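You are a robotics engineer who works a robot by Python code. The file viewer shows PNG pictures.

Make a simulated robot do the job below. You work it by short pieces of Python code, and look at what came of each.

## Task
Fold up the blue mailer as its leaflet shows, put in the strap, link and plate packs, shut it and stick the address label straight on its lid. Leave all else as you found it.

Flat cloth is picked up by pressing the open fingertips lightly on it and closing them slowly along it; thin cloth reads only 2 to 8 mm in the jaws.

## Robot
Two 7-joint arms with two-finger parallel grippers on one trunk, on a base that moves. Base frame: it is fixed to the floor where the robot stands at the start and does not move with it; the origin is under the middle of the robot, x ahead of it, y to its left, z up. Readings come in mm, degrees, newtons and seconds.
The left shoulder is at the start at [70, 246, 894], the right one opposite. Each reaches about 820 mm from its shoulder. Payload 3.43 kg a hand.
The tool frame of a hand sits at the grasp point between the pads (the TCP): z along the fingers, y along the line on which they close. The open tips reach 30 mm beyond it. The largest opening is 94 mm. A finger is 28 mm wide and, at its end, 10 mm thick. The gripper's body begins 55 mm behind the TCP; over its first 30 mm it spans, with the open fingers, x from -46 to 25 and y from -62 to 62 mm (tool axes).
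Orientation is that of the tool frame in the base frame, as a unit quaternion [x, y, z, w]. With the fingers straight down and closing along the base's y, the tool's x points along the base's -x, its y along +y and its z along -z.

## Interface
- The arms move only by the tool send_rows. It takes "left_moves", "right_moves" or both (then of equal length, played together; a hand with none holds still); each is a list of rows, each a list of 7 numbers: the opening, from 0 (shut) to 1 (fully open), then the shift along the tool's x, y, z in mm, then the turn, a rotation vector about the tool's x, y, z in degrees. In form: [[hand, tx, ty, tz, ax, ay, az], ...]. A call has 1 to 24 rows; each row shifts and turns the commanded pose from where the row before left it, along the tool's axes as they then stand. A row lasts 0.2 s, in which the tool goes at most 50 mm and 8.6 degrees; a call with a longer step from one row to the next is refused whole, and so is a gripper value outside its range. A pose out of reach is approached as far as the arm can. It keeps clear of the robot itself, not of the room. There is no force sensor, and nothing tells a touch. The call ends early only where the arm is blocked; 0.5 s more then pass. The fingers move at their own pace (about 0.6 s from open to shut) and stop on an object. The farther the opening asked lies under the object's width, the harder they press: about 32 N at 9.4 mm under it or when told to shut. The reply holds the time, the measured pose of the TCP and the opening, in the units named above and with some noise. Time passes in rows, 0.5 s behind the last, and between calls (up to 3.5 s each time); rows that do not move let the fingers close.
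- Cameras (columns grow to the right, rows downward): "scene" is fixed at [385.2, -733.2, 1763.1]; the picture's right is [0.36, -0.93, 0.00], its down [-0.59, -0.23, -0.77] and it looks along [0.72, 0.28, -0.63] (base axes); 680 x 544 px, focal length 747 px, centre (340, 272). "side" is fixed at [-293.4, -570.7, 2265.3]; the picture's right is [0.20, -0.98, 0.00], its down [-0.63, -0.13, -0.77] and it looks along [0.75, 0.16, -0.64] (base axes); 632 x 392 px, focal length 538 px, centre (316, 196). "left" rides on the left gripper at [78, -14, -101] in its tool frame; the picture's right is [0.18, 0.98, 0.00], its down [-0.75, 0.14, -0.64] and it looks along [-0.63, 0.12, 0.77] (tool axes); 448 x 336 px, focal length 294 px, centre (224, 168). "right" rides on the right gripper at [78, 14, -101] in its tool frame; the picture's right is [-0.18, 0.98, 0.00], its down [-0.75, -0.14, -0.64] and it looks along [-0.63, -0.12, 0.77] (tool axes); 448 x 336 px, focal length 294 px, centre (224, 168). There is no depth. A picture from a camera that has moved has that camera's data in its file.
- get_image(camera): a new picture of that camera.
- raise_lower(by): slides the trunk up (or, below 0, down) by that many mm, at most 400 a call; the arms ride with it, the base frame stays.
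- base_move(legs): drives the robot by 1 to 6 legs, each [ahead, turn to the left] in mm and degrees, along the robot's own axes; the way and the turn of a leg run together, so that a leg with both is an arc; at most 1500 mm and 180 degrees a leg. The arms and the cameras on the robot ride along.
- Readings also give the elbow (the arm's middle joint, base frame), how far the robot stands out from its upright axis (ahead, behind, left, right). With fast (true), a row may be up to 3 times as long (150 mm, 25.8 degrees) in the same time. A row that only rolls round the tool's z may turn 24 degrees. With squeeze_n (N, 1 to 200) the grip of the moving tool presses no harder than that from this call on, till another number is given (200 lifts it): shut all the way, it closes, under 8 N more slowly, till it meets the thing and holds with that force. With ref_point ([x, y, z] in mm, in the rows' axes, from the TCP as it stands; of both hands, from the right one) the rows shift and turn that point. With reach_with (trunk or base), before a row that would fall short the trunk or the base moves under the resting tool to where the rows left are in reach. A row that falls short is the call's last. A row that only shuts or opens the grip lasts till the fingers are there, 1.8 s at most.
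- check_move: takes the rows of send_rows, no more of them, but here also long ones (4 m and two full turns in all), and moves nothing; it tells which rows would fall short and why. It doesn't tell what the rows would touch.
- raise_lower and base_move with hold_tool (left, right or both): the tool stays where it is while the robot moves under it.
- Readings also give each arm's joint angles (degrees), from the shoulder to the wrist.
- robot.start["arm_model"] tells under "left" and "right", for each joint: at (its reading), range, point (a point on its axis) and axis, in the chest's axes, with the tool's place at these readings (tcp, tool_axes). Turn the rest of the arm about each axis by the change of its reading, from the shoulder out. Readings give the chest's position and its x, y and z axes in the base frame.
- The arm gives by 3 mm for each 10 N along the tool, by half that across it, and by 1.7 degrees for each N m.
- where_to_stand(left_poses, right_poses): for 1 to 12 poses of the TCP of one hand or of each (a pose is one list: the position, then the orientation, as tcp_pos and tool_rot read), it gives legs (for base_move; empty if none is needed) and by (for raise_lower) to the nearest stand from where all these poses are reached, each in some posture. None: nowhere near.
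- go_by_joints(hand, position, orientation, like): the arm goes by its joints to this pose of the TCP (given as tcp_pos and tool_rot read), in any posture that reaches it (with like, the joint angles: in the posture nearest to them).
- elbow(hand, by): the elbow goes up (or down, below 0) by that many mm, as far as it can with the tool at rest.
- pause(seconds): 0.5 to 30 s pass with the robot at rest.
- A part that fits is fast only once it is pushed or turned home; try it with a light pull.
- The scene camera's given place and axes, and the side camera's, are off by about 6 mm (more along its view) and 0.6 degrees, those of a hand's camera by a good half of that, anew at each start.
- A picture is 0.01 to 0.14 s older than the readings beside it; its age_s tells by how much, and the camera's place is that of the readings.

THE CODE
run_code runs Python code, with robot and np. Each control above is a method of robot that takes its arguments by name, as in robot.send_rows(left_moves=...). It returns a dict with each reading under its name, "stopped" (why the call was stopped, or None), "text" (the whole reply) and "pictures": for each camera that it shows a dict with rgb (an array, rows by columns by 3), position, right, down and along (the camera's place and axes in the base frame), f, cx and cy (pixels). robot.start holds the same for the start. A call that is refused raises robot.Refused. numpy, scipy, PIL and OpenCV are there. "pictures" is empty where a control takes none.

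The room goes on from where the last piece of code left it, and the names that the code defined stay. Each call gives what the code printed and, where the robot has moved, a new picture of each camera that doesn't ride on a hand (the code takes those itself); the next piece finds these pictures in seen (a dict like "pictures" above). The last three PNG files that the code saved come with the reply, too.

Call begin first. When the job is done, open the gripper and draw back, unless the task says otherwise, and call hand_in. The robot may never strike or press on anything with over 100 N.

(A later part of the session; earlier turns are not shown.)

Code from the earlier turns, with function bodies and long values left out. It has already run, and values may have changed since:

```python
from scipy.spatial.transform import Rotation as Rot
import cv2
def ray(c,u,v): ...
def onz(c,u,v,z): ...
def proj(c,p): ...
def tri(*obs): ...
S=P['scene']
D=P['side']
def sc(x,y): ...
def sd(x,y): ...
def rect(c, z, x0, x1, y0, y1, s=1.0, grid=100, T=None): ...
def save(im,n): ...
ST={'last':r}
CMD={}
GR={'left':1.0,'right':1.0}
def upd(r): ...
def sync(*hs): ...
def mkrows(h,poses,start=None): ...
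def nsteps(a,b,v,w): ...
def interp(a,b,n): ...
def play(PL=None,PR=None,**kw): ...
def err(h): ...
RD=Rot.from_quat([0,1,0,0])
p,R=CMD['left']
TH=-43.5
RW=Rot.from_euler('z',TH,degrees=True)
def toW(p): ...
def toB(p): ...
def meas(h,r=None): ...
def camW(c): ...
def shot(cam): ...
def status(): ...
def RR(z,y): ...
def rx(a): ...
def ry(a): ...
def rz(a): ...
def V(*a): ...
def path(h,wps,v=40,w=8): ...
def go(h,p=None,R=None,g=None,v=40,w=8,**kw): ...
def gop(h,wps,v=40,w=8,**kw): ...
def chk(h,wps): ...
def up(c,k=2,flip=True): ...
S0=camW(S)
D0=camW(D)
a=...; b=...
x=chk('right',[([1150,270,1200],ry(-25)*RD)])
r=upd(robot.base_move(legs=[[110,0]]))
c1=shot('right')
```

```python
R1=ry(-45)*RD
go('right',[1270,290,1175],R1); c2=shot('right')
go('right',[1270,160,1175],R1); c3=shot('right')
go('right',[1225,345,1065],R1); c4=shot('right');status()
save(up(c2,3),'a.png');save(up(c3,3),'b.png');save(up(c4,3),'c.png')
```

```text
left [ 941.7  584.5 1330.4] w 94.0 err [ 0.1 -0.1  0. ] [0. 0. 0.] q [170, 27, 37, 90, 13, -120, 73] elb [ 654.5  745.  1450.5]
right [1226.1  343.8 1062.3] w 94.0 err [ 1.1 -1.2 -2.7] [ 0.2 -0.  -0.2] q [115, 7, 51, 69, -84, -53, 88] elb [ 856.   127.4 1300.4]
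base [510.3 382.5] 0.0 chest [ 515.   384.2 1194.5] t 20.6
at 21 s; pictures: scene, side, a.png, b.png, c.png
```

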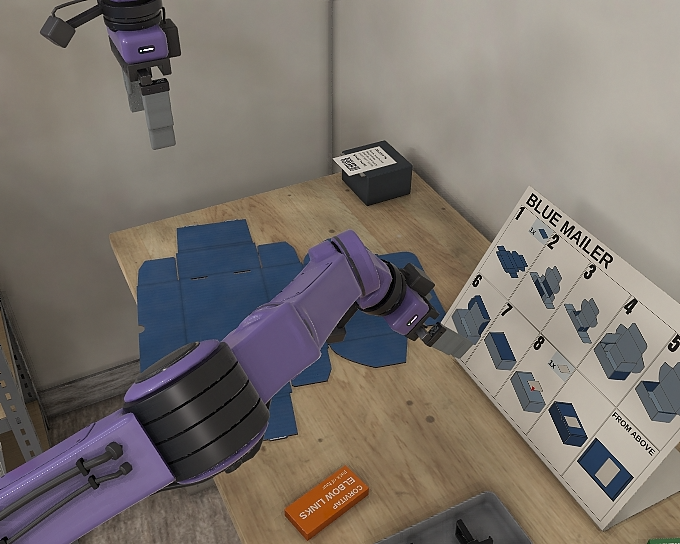

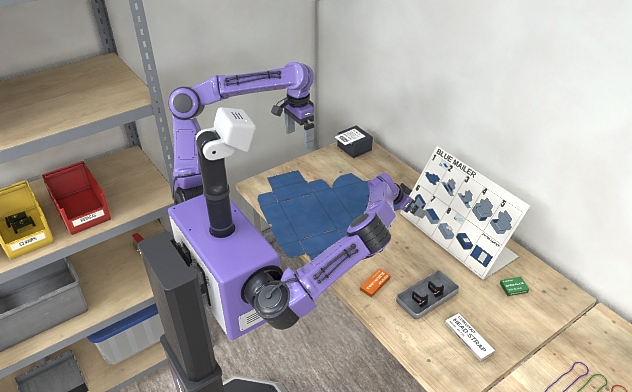

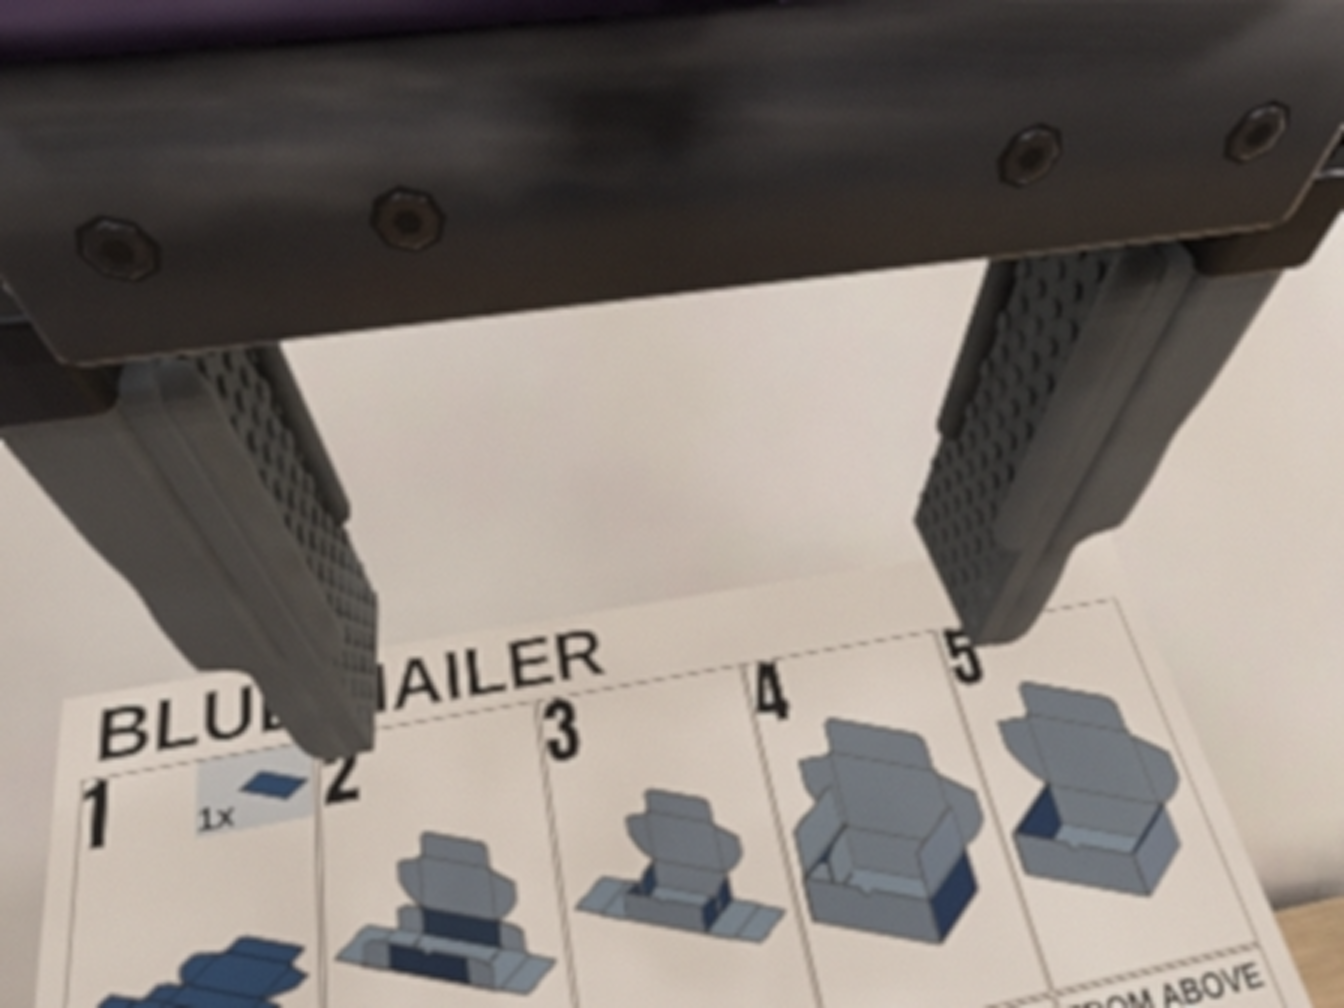

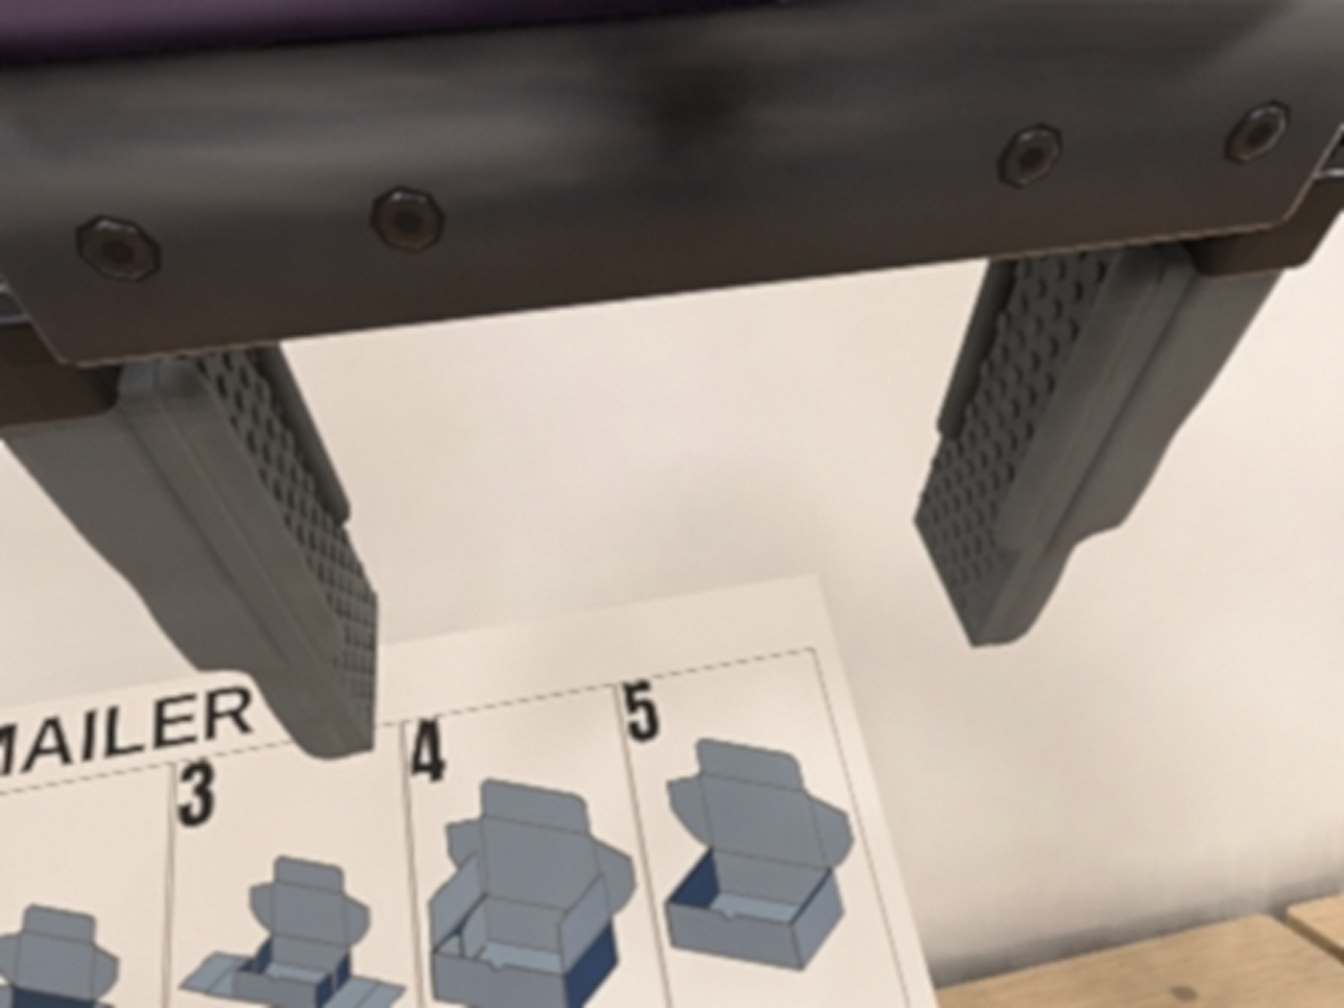

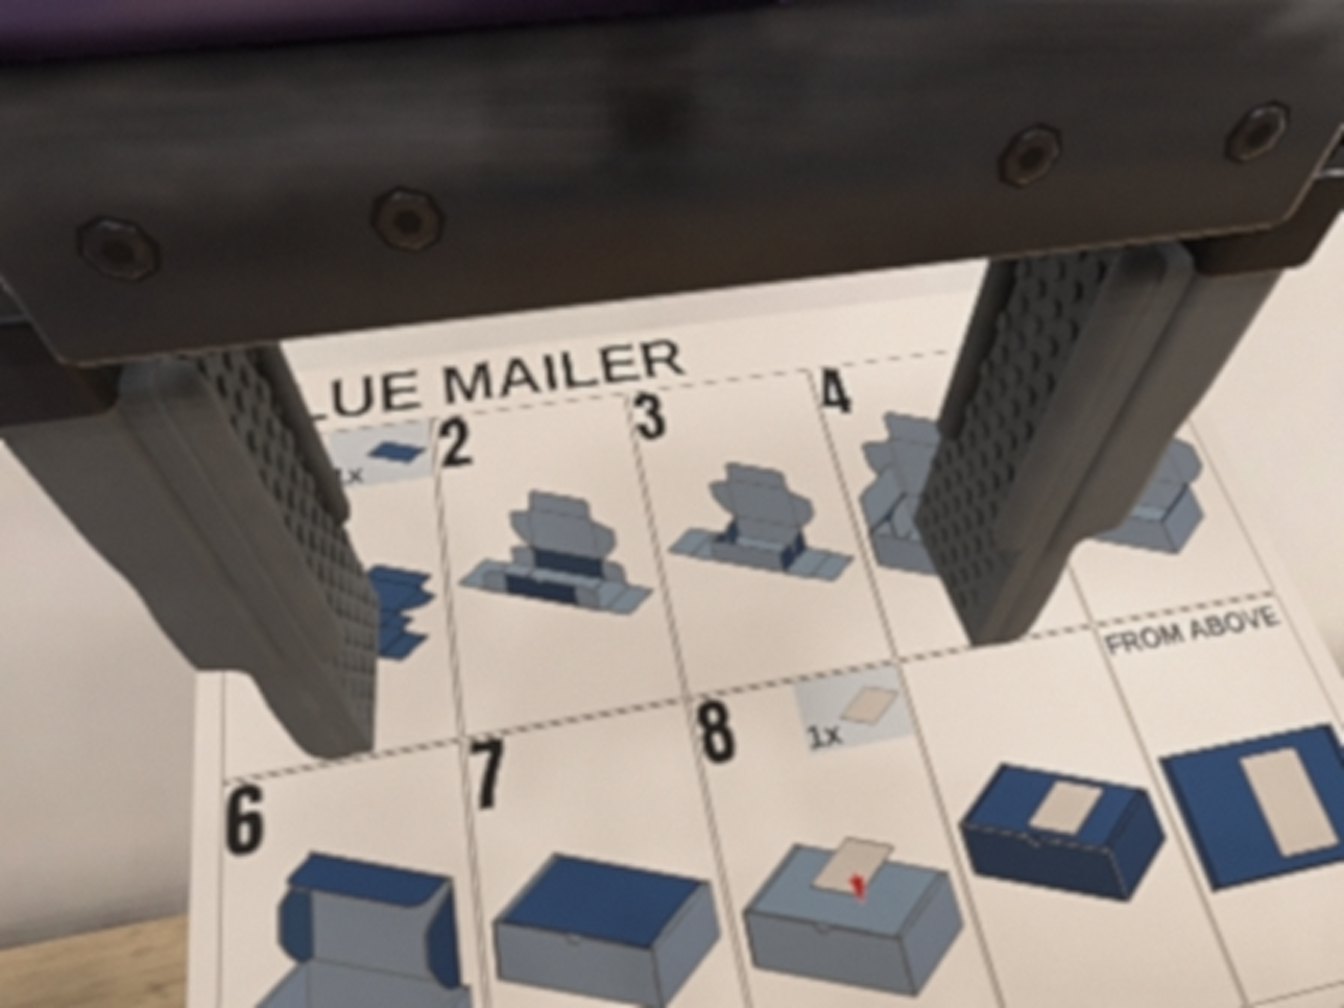

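```python
go('right',[1240,140,1050],ry(-40)*RD); c5=shot('right')
go('right',[1225,400,1030],ry(-38)*RD); c6=shot('right')
go('right',[1130,300,1200],ry(-10)*RD);
go('right',[1000,150,1250],ry(0)*RD);c7=shot('right');status()
save(up(c5,3),'a.png');save(up(c6,3),'b.png');save(up(c7,2),'c.png')
```

```text
left [ 942.2  584.6 1330.2] w 94.0 err [ 0.7 -0.  -0.2] [-0.   0.1 -0. ] q [170, 27, 37, 90, 13, -120, 73] elb [ 652.8  748.4 1453.2]
right [1000.5  147.7 1249.6] w 94.0 err [ 0.5 -2.3 -0.4] [-0.1 -0.  -0. ] q [143, 43, 60, 90, -11, -124, 83] elb [ 731.4  -42.3 1366.6]
base [510.3 382.5] 0.0 chest [ 514.   384.8 1194.2] t 28.0
at 28 s; pictures: scene, side, a.png, b.png, c.png
```

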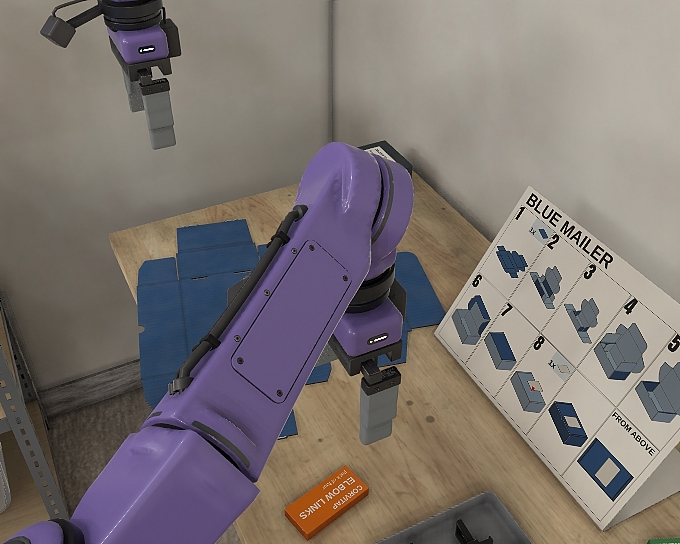

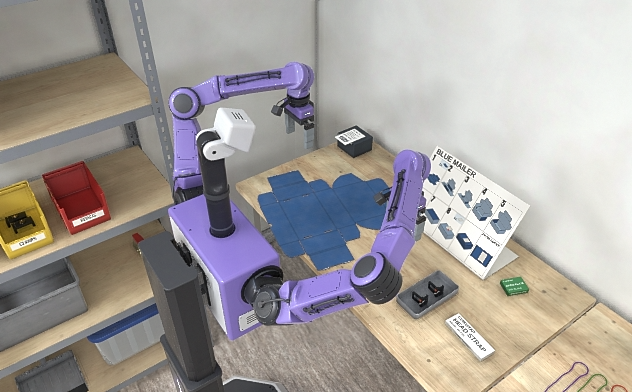

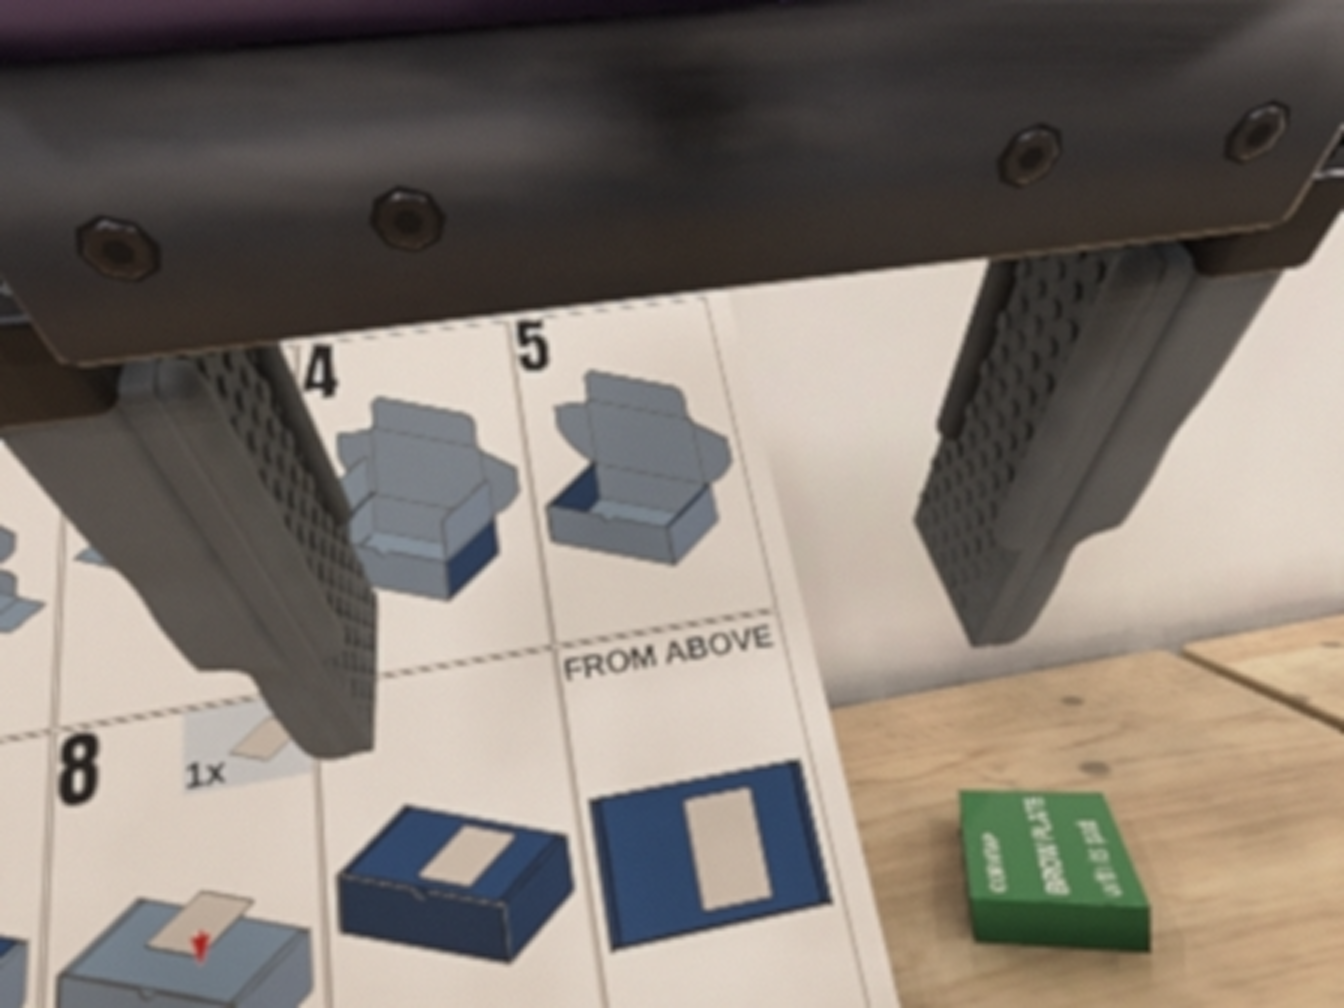

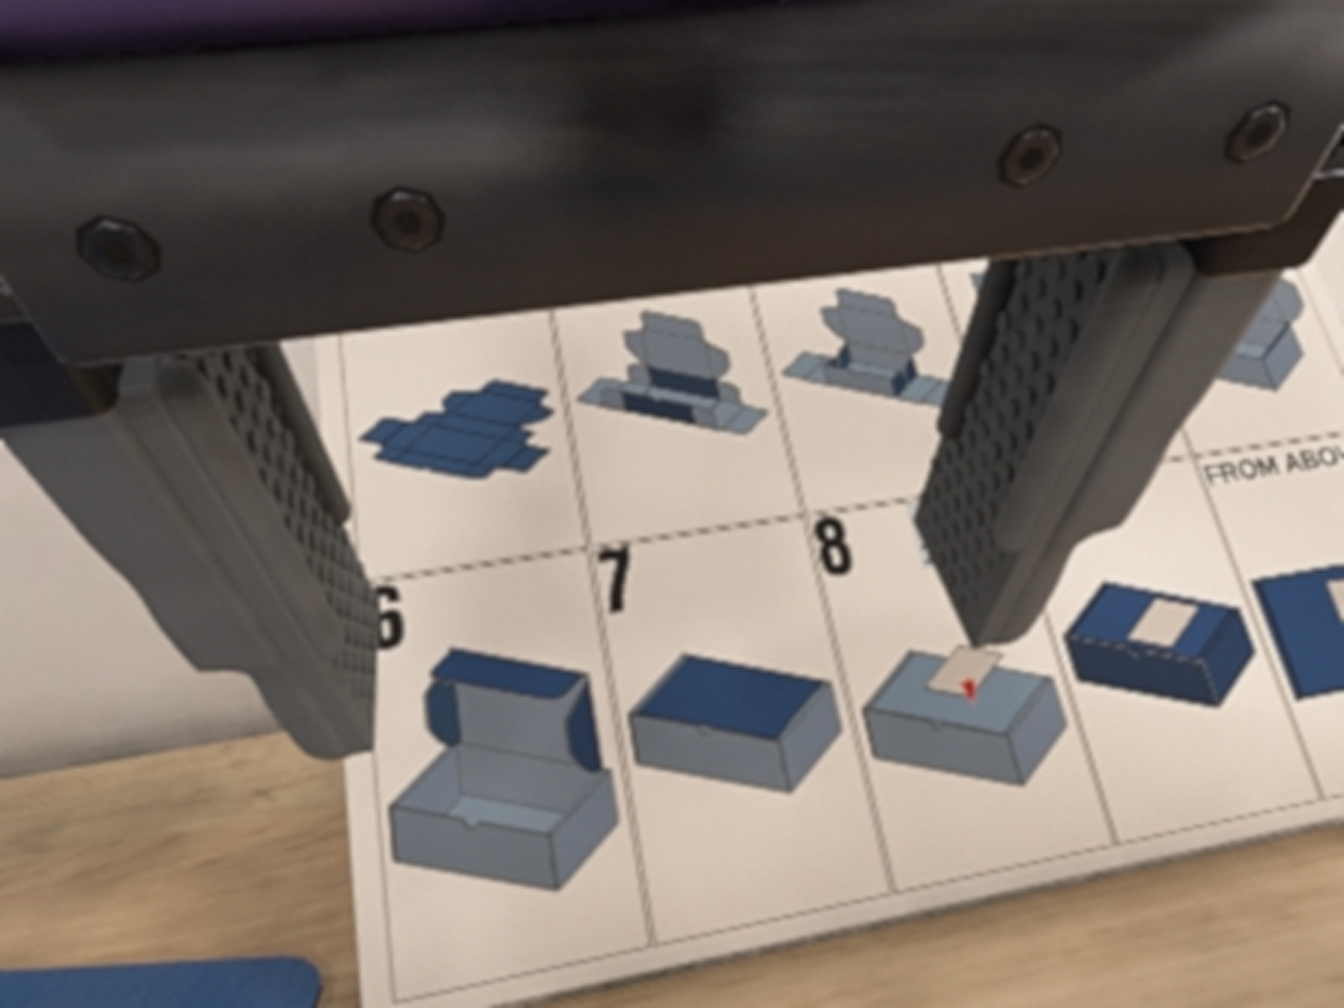

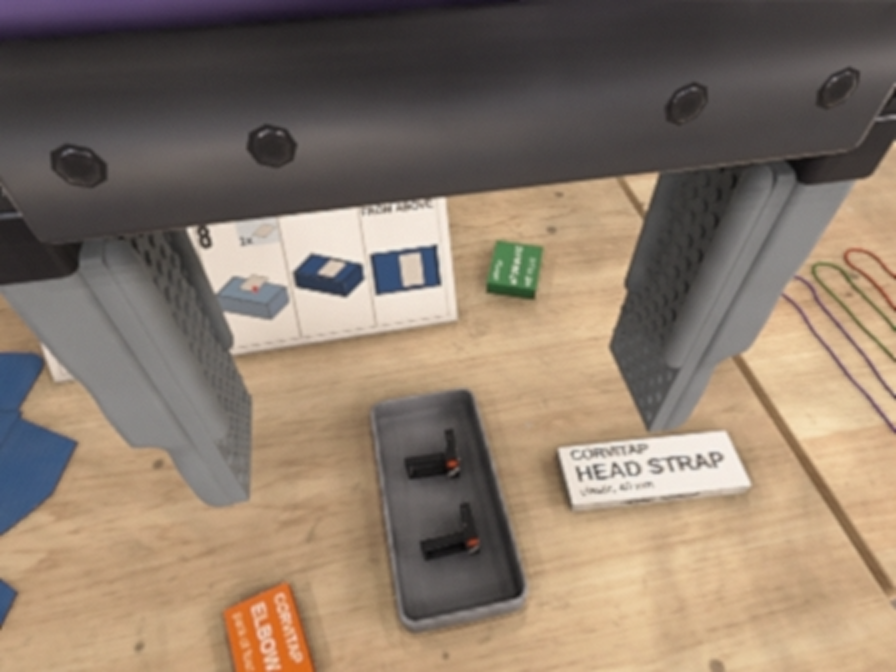

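```python
VL=[];VR=[]
go('right',[950,150,1250],RD)
for p,R in [([950,650,1200],ry(10)*RD),([1080,640,1150],ry(10)*RD),([950,730,1060],ry(5)*RD),([950,530,1060],ry(5)*RD),([1100,650,1030],ry(0)*RD),([1130,760,1150],rz(10)*ry(-10)*RD)]:
    go('left',p,R); upd(robot.pause(seconds=0.5)); VL.append(shot('left')); print(err('left'))
go('left',[950,720,1250],RD)
status()
save(np.vstack([np.hstack([up(c,1.5) for c in VL[i:i+2]]) for i in (0,2,4)]),'a.png')
```

```text
(array([ 0.8,  0.1, -2.5]), array([-0.1,  0.1, -0.1]))
(array([ 0.9, -2.6, -1.1]), array([-0.1,  0.1, -0.1]))
(array([-0.9,  0. , -1.3]), array([-0.2,  0.2,  0. ]))
(array([-0.5, -0.4, -2.9]), array([-0.1,  0.1, -0.1]))
(array([0.6, 1.2, 1.7]), array([-0.1,  0.3, -0.1]))
(array([-1. ,  0.7, -0.5]), array([-0.3,  0. , -0.4]))
left [ 950.7  719.7 1252.5] w 94.0 err [ 0.7 -0.3  2.5] [ 0.  -0.1 -0.1] q [160, 58, 44, 99, -10, -130, 78] elb [ 661.6  859.7 1347. ]
right [ 949.3  148.9 1249.2] w 94.0 err [-0.7 -1.1 -0.8] [0.  0.  0.1] q [149, 50, 59, 102, -9, -124, 88] elb [ 701.1  -67.8 1367.1]
base [510.3 382.5] 0.0 chest [ 515.   384.3 1194.6] t 43.1
at 43 s; pictures: scene, side, a.png
```

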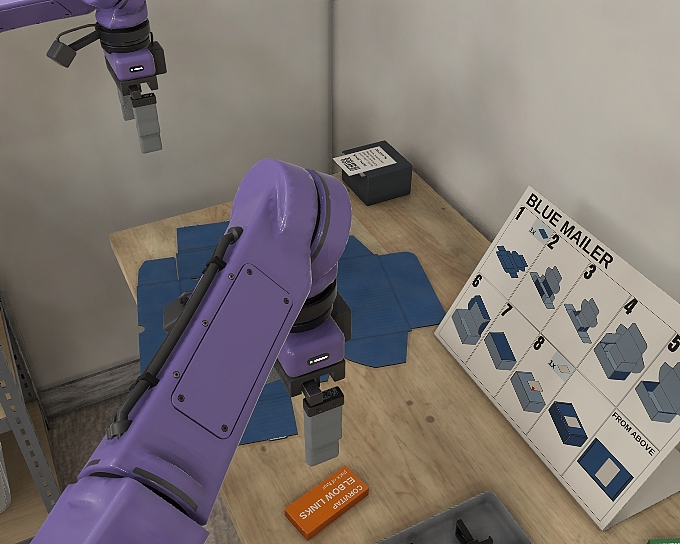

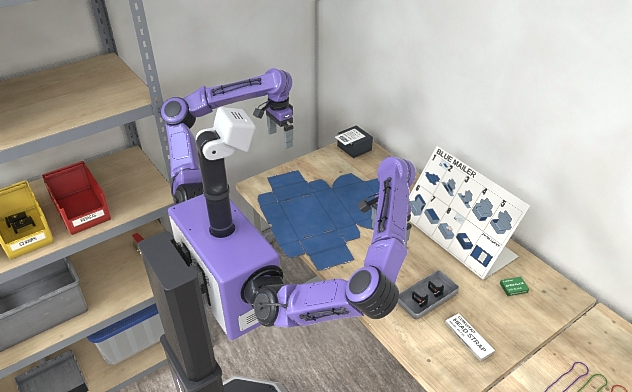

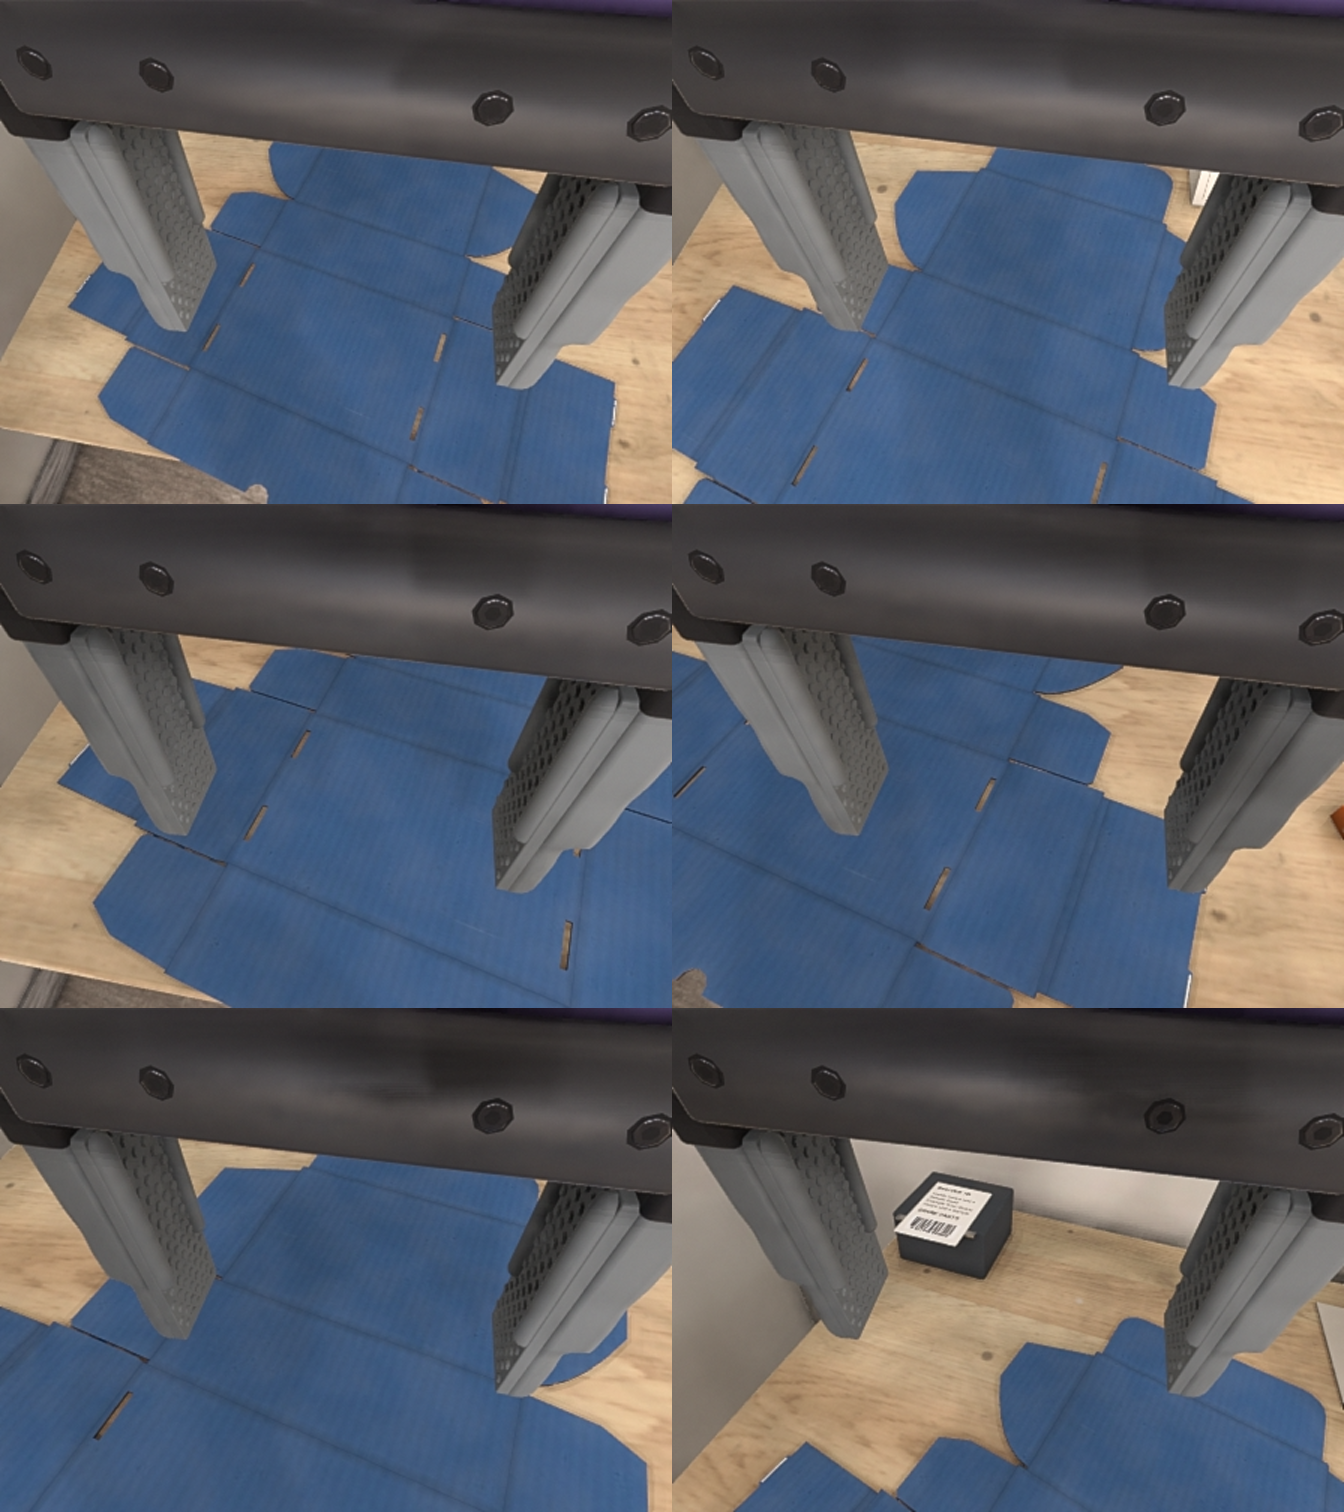

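```python
for i in range(5):
    upd(robot.pause(seconds=0.5)); print(meas('left')[0],meas('right')[0],toW(ST['last']['chest position']))
go('left',[900,720,1300],RD)
for p,R in [([950,430,1200],rz(25)*ry(10)*RD),([1080,480,1120],rz(25)*ry(5)*RD),([950,520,1060],rz(0)*ry(5)*RD),([1020,470,1040],rz(70)*RD),([1000,330,1100],rz(0)*RD)]:
    go('right',p,R); upd(robot.pause(seconds=0.5)); VR.append(shot('right')); print(err('right'))
go('right',[850,50,1250],RD); VR.append(shot('right'))
status()
save(np.vstack([np.hstack([up(c,1.5) for c in VR[i:i+2]]) for i in (0,2,4)]),'a.png')
```

```text
[ 950.7  719.9 1252.3] [ 949.3  148.8 1249.3] [ 514.8  384.3 1194.6]
[ 950.8  719.9 1252.3] [ 949.2  148.7 1249.3] [ 514.8  384.3 1194.6]
[ 950.9  719.8 1252.3] [ 949.3  148.7 1249.2] [ 514.9  384.3 1194.6]
[ 950.9  719.8 1252.3] [ 949.3  148.7 1249.2] [ 514.9  384.3 1194.6]
[ 950.9  719.8 1252.3] [ 949.3  148.7 1249.2] [ 514.9  384.3 1194.6]
(array([ 0.4, -0.8,  0. ]), array([-0. , -0. , -0.1]))
(array([-8. , -4.8,  4.6]), array([-0.3,  0.4, -0. ]))
(array([-7.4, -2.1,  7.2]), array([-0.1,  0.6,  0. ]))
(array([-7.8, -4.9,  7.6]), array([-0.2,  0.5, -0.3]))
(array([-8.4, -4.7,  7.4]), array([-0.2,  0.3, -0. ]))
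left [ 898.8  718.4 1301.8] w 94.0 err [-1.2 -1.6  1.8] [ 0.2  0.2 -0.2] q [170, 59, 44, 101, 7, -146, 92] elb [ 630.8  869.1 1352.2]
right [ 840.3   47.5 1259.3] w 94.0 err [-9.7 -2.5  9.3] [ 0.   0.3 -0. ] q [170, 76, 52, 118, 17, -161, 116] elb [ 617.6 -138.  1282.9]
base [510.3 382.5] 0.0 chest [ 513.2  385.  1193.7] t 62.2
at 62 s; pictures: scene, side, a.png
```

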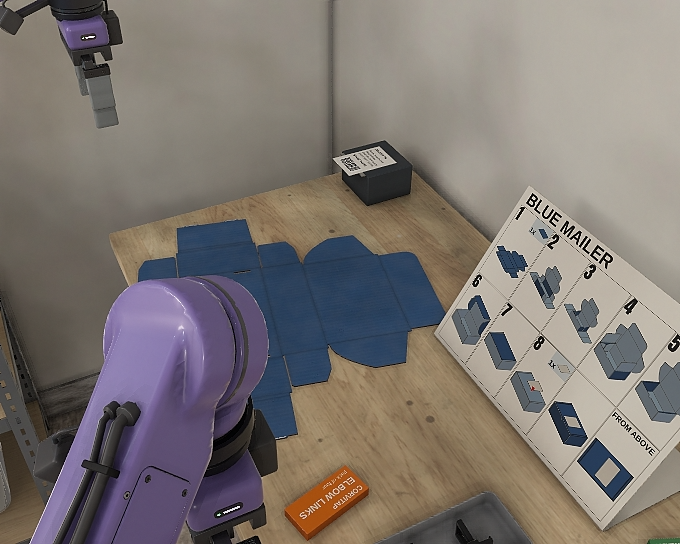

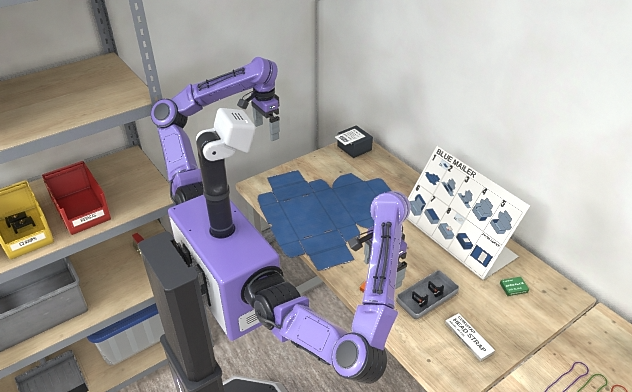

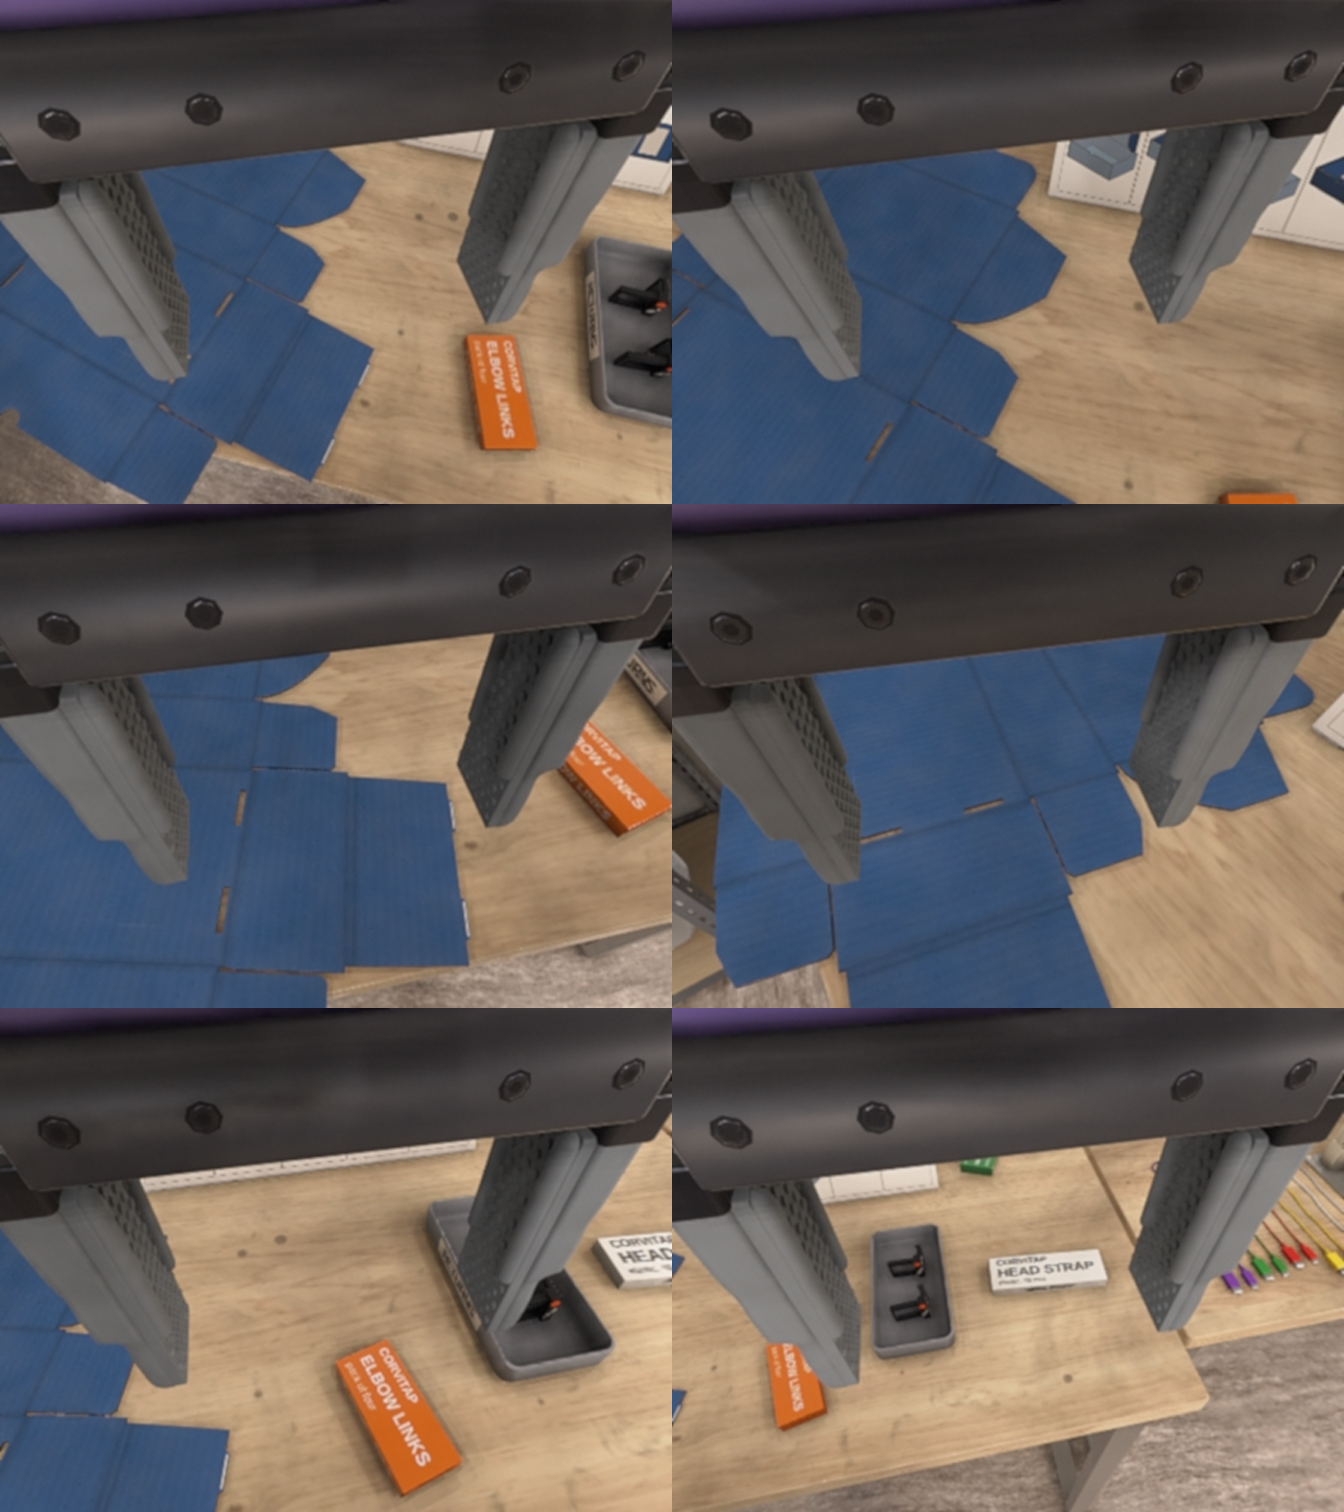

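```python
STD=set(robot.start.keys())
def play(PL=None,PR=None,**kw):
    n=len(PL or PR); r=None
    for i in range(0,n,24):
        a={}
        if PL: a['left_moves']=mkrows('left',PL[i:i+24])
        if PR: a['right_moves']=mkrows('right',PR[i:i+24])
        r=upd(robot.send_rows(**a,**kw))
        for h,Q in(('left',PL),('right',PR)):
            if Q: e=Q[i:i+24][-1]; CMD[h]=(e[0].copy(),e[1]); GR[h]=e[2]
        ex={k:v for k,v in r.items() if k not in STD}
        if ex: print('EXTRA',ex)
        if r['stopped'] or any('short' in k or 'short' in str(v) for k,v in ex.items()):
            print('STOPPED',r['stopped']); sync(*[h for h,Q in(('left',PL),('right',PR)) if Q]); status(); raise RuntimeError('stopped')
    return r
sync()
from scipy import ndimage as ndi
from scipy.optimize import least_squares
def gmask(h):
    m=np.ones((504,672),np.uint8)
    if h=='left': poly=[(0,0),(672,0),(672,215),(640,290),(570,350),(530,395),(490,390),(488,270),(535,185),(180,145),(222,260),(190,338),(155,332),(100,275),(10,150),(0,150)]
    else: poly=[(0,0),(672,0),(672,110),(635,140),(565,265),(515,328),(480,328),(453,262),(490,135),(150,178),(195,295),(192,385),(150,385),(95,340),(0,225)]
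    cv2.fillPoly(m,[np.array(poly)],0); m=cv2.erode(m,np.ones((5,5),np.uint8))
    return cv2.resize(m,(448,336),interpolation=cv2.INTER_NEAREST)[::-1,::-1].copy()
GM={h:gmask(h) for h in('left','right')}
def blueness(rgb):
    f=rgb.astype(float); d=(f[...,2]-f[...,0])
    lo=np.median(d[d<-15]); hi=np.median(d[d>20])
    return np.clip((d-lo)/(hi-lo),0,1)
def corr(c,x):
    c=dict(c); M=np.stack([c['right'],c['down'],c['along']],1)
    c['position']=c['position']+M@x[:3]; M=M@Rot.from_rotvec(np.radians(x[3:6])).as_matrix()
    c['right'],c['down'],c['along']=M.T; return c
views=[('left',c) for c in VL]+[('right',c) for c in VR[:5]]+[('scene',S0),('side',D0)]
gx,gy=np.meshgrid(np.arange(820,1400,2.),np.arange(340,960,2.),indexing='ij')
def resid(x,B,pts,ret=False):
    p=np.c_[pts,np.full(len(pts),x[0])]; vals=[];ok=[]
    for (h,c),b in zip(views,B):
        i={'left':1,'right':7,'scene':13,'side':19}[h]; uv=proj(corr(c,x[i:i+6]),p)-.5
        vals.append(ndi.map_coordinates(b,[uv[:,1],uv[:,0]],order=1,mode='nearest'))
        if ret:
            m=GM[h] if h in GM else np.ones(b.shape,np.uint8)
            m=cv2.erode(m,np.ones((9,9),np.uint8),borderValue=0)
            ok.append(ndi.map_coordinates(m,[uv[:,1],uv[:,0]],order=0,mode='constant')>0)
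    return (np.array(vals),np.array(ok)) if ret else np.array(vals)
x=np.zeros(25);x[0]=905
pri=np.r_[100,[3]*3,[.35]*3,[3]*3,[.35]*3,6,6,12,[.6]*3,6,6,12,[.6]*3]
B0=[blueness(c['rgb']) for h,c in views]
for smm in (8,4,2.5):
    B=[ndi.gaussian_filter(b,smm*c['f']/abs((c['position'][2]-905)/0.8)) for b,(h,c) in zip(B0,views)]
    pts=np.c_[gx.ravel(),gy.ravel()]; pts=pts[~((pts[:,0]>1290)&(pts[:,1]<500))]
    vals,ok=resid(x,B,pts,True); mean=(vals*ok).sum(0)/np.maximum(ok.sum(0),1)
    sel=(ok.sum(0)>=2)&(mean>.08)&(mean<.88); pts=pts[sel];ok=ok[:,sel]
    def f(x):
        v=resid(x,B,pts); m=(v*ok).sum(0)/ok.sum(0)
        return np.r_[((v-m)[ok])*smm*0.5,(x-np.r_[905,np.zeros(24)])/pri]
    s=least_squares(f,x,x_scale=pri.clip(0,5),loss='soft_l1',f_scale=0.3,diff_step=None,max_nfev=25);x=s.x
    print(smm,len(pts),np.sqrt(np.mean(s.fun**2)).round(3),x[0].round(1),*[np.round(x[i:i+6],2).tolist() for i in(1,7,13,19)])
CAL={h:x[i:i+6] for h,i in{'left':1,'right':7,'scene':13,'side':19}.items()};Z0=x[0]
```

```text
8 29719 0.274 824.9 [2.19, -24.02, 4.77, -1.3, 1.29, 0.12] [0.76, -19.71, 14.12, 0.09, 0.17, -0.31] [28.23, -4.86, -42.02, -1.18, -0.66, 0.16] [-6.55, -18.7, -54.39, -1.03, -0.26, -0.69]
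4 17304 0.201 854.4 [2.43, 0.01, 5.48, 0.03, 0.03, 0.01] [0.81, 0.89, -0.49, 0.53, -0.21, 0.01] [0.27, -15.14, -17.07, -0.99, 0.62, -0.14] [-12.79, -13.72, -0.8, -0.44, 0.18, -0.32]
2.5 16577 0.14 855.7 [1.19, 1.51, 6.27, -0.11, 0.04, 0.22] [-0.1, 2.32, -0.0, 0.5, -0.12, 0.03] [-0.86, 0.39, -6.42, -0.28, 0.73, -0.05] [-5.51, 2.11, 8.19, 0.06, 0.05, -0.09]
at 62 s; pictures: none, as the robot has not moved
```

```python
for smm in (2.5,1.5,1.5):
    B=[ndi.gaussian_filter(b,smm*c['f']/abs((c['position'][2]-855)/0.8)) for b,(h,c) in zip(B0,views)]
    gx,gy=np.meshgrid(np.arange(820,1500,1.5),np.arange(340,1040,1.5),indexing='ij')
    pts=np.c_[gx.ravel(),gy.ravel()]; pts=pts[~((pts[:,0]>1340)&(pts[:,1]<540))&~((pts[:,0]>1400)&(pts[:,1]>820))]
    vals,ok=resid(x,B,pts,True); mean=(vals*ok).sum(0)/np.maximum(ok.sum(0),1)
    sel=(ok.sum(0)>=2)&(mean>.15)&(mean<.75); pts=pts[sel];ok=ok[:,sel]
    s=least_squares(f,x,x_scale=pri.clip(0,5),loss='soft_l1',f_scale=0.1,max_nfev=25);x=s.x
    print(smm,len(pts),np.sqrt(np.mean(s.fun**2)).round(3),x[0].round(1),*[np.round(x[i:i+6],2).tolist() for i in(1,7,13,19)])
CAL={h:x[i:i+6] for h,i in{'left':1,'right':7,'scene':13,'side':19}.items()};Z0=x[0]
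def mosaic(vs,z,x0,x1,y0,y1,s=1.5,T=None):
    acc=0;w=0
    for h,c in vs:
        cc=corr(c,CAL[h]); im=rect(cc,z,x0,x1,y0,y1,s,0,T).astype(float)
        m=dict(cc); mm=GM[h] if h in GM else np.ones(c['rgb'].shape[:2],np.uint8)
        mm=cv2.erode(mm,np.ones((5,5),np.uint8),borderValue=0)
        m['rgb']=np.repeat(mm[...,None]*255,3,2); k=(rect(m,z,x0,x1,y0,y1,s,0,T)>250)*(c['f']/(c['position'][2]-z))**3
        acc=acc+im*k;w=w+k
    return (acc/np.maximum(w,1e-9)).astype(np.uint8)
save(mosaic(views[:11],Z0,820,1500,300,1050),'a.png')
save(mosaic(views[11:],Z0,820,1500,300,1050),'b.png')
```

```text
2.5 28878 0.152 818.3 [17.27, -24.32, 21.08, 0.25, 0.41, -0.42] [-3.8, -11.58, 21.72, 1.77, 2.35, 0.56] [1.87, -10.14, -21.9, -1.54, -0.02, -0.4] [-16.61, -29.39, -44.14, -1.37, -0.27, -0.58]
1.5 21649 0.099 850.2 [5.23, -0.17, 2.57, 0.43, 0.04, -0.66] [-0.03, -0.44, -0.16, 0.71, -0.03, -0.12] [16.8, -18.49, -32.59, -1.22, -0.13, -0.06] [0.11, -60.17, -64.71, -1.68, -0.23, 0.07]
1.5 24581 0.096 859.3 [1.52, 2.86, 3.95, -0.11, 0.04, 0.12] [-0.16, 5.01, -2.18, 0.6, -0.02, -0.01] [0.27, -1.91, -0.89, -0.28, 0.64, -0.18] [-9.45, -0.32, 20.64, 0.05, 0.16, -0.19]
at 62 s; pictures: a.png, b.png
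```

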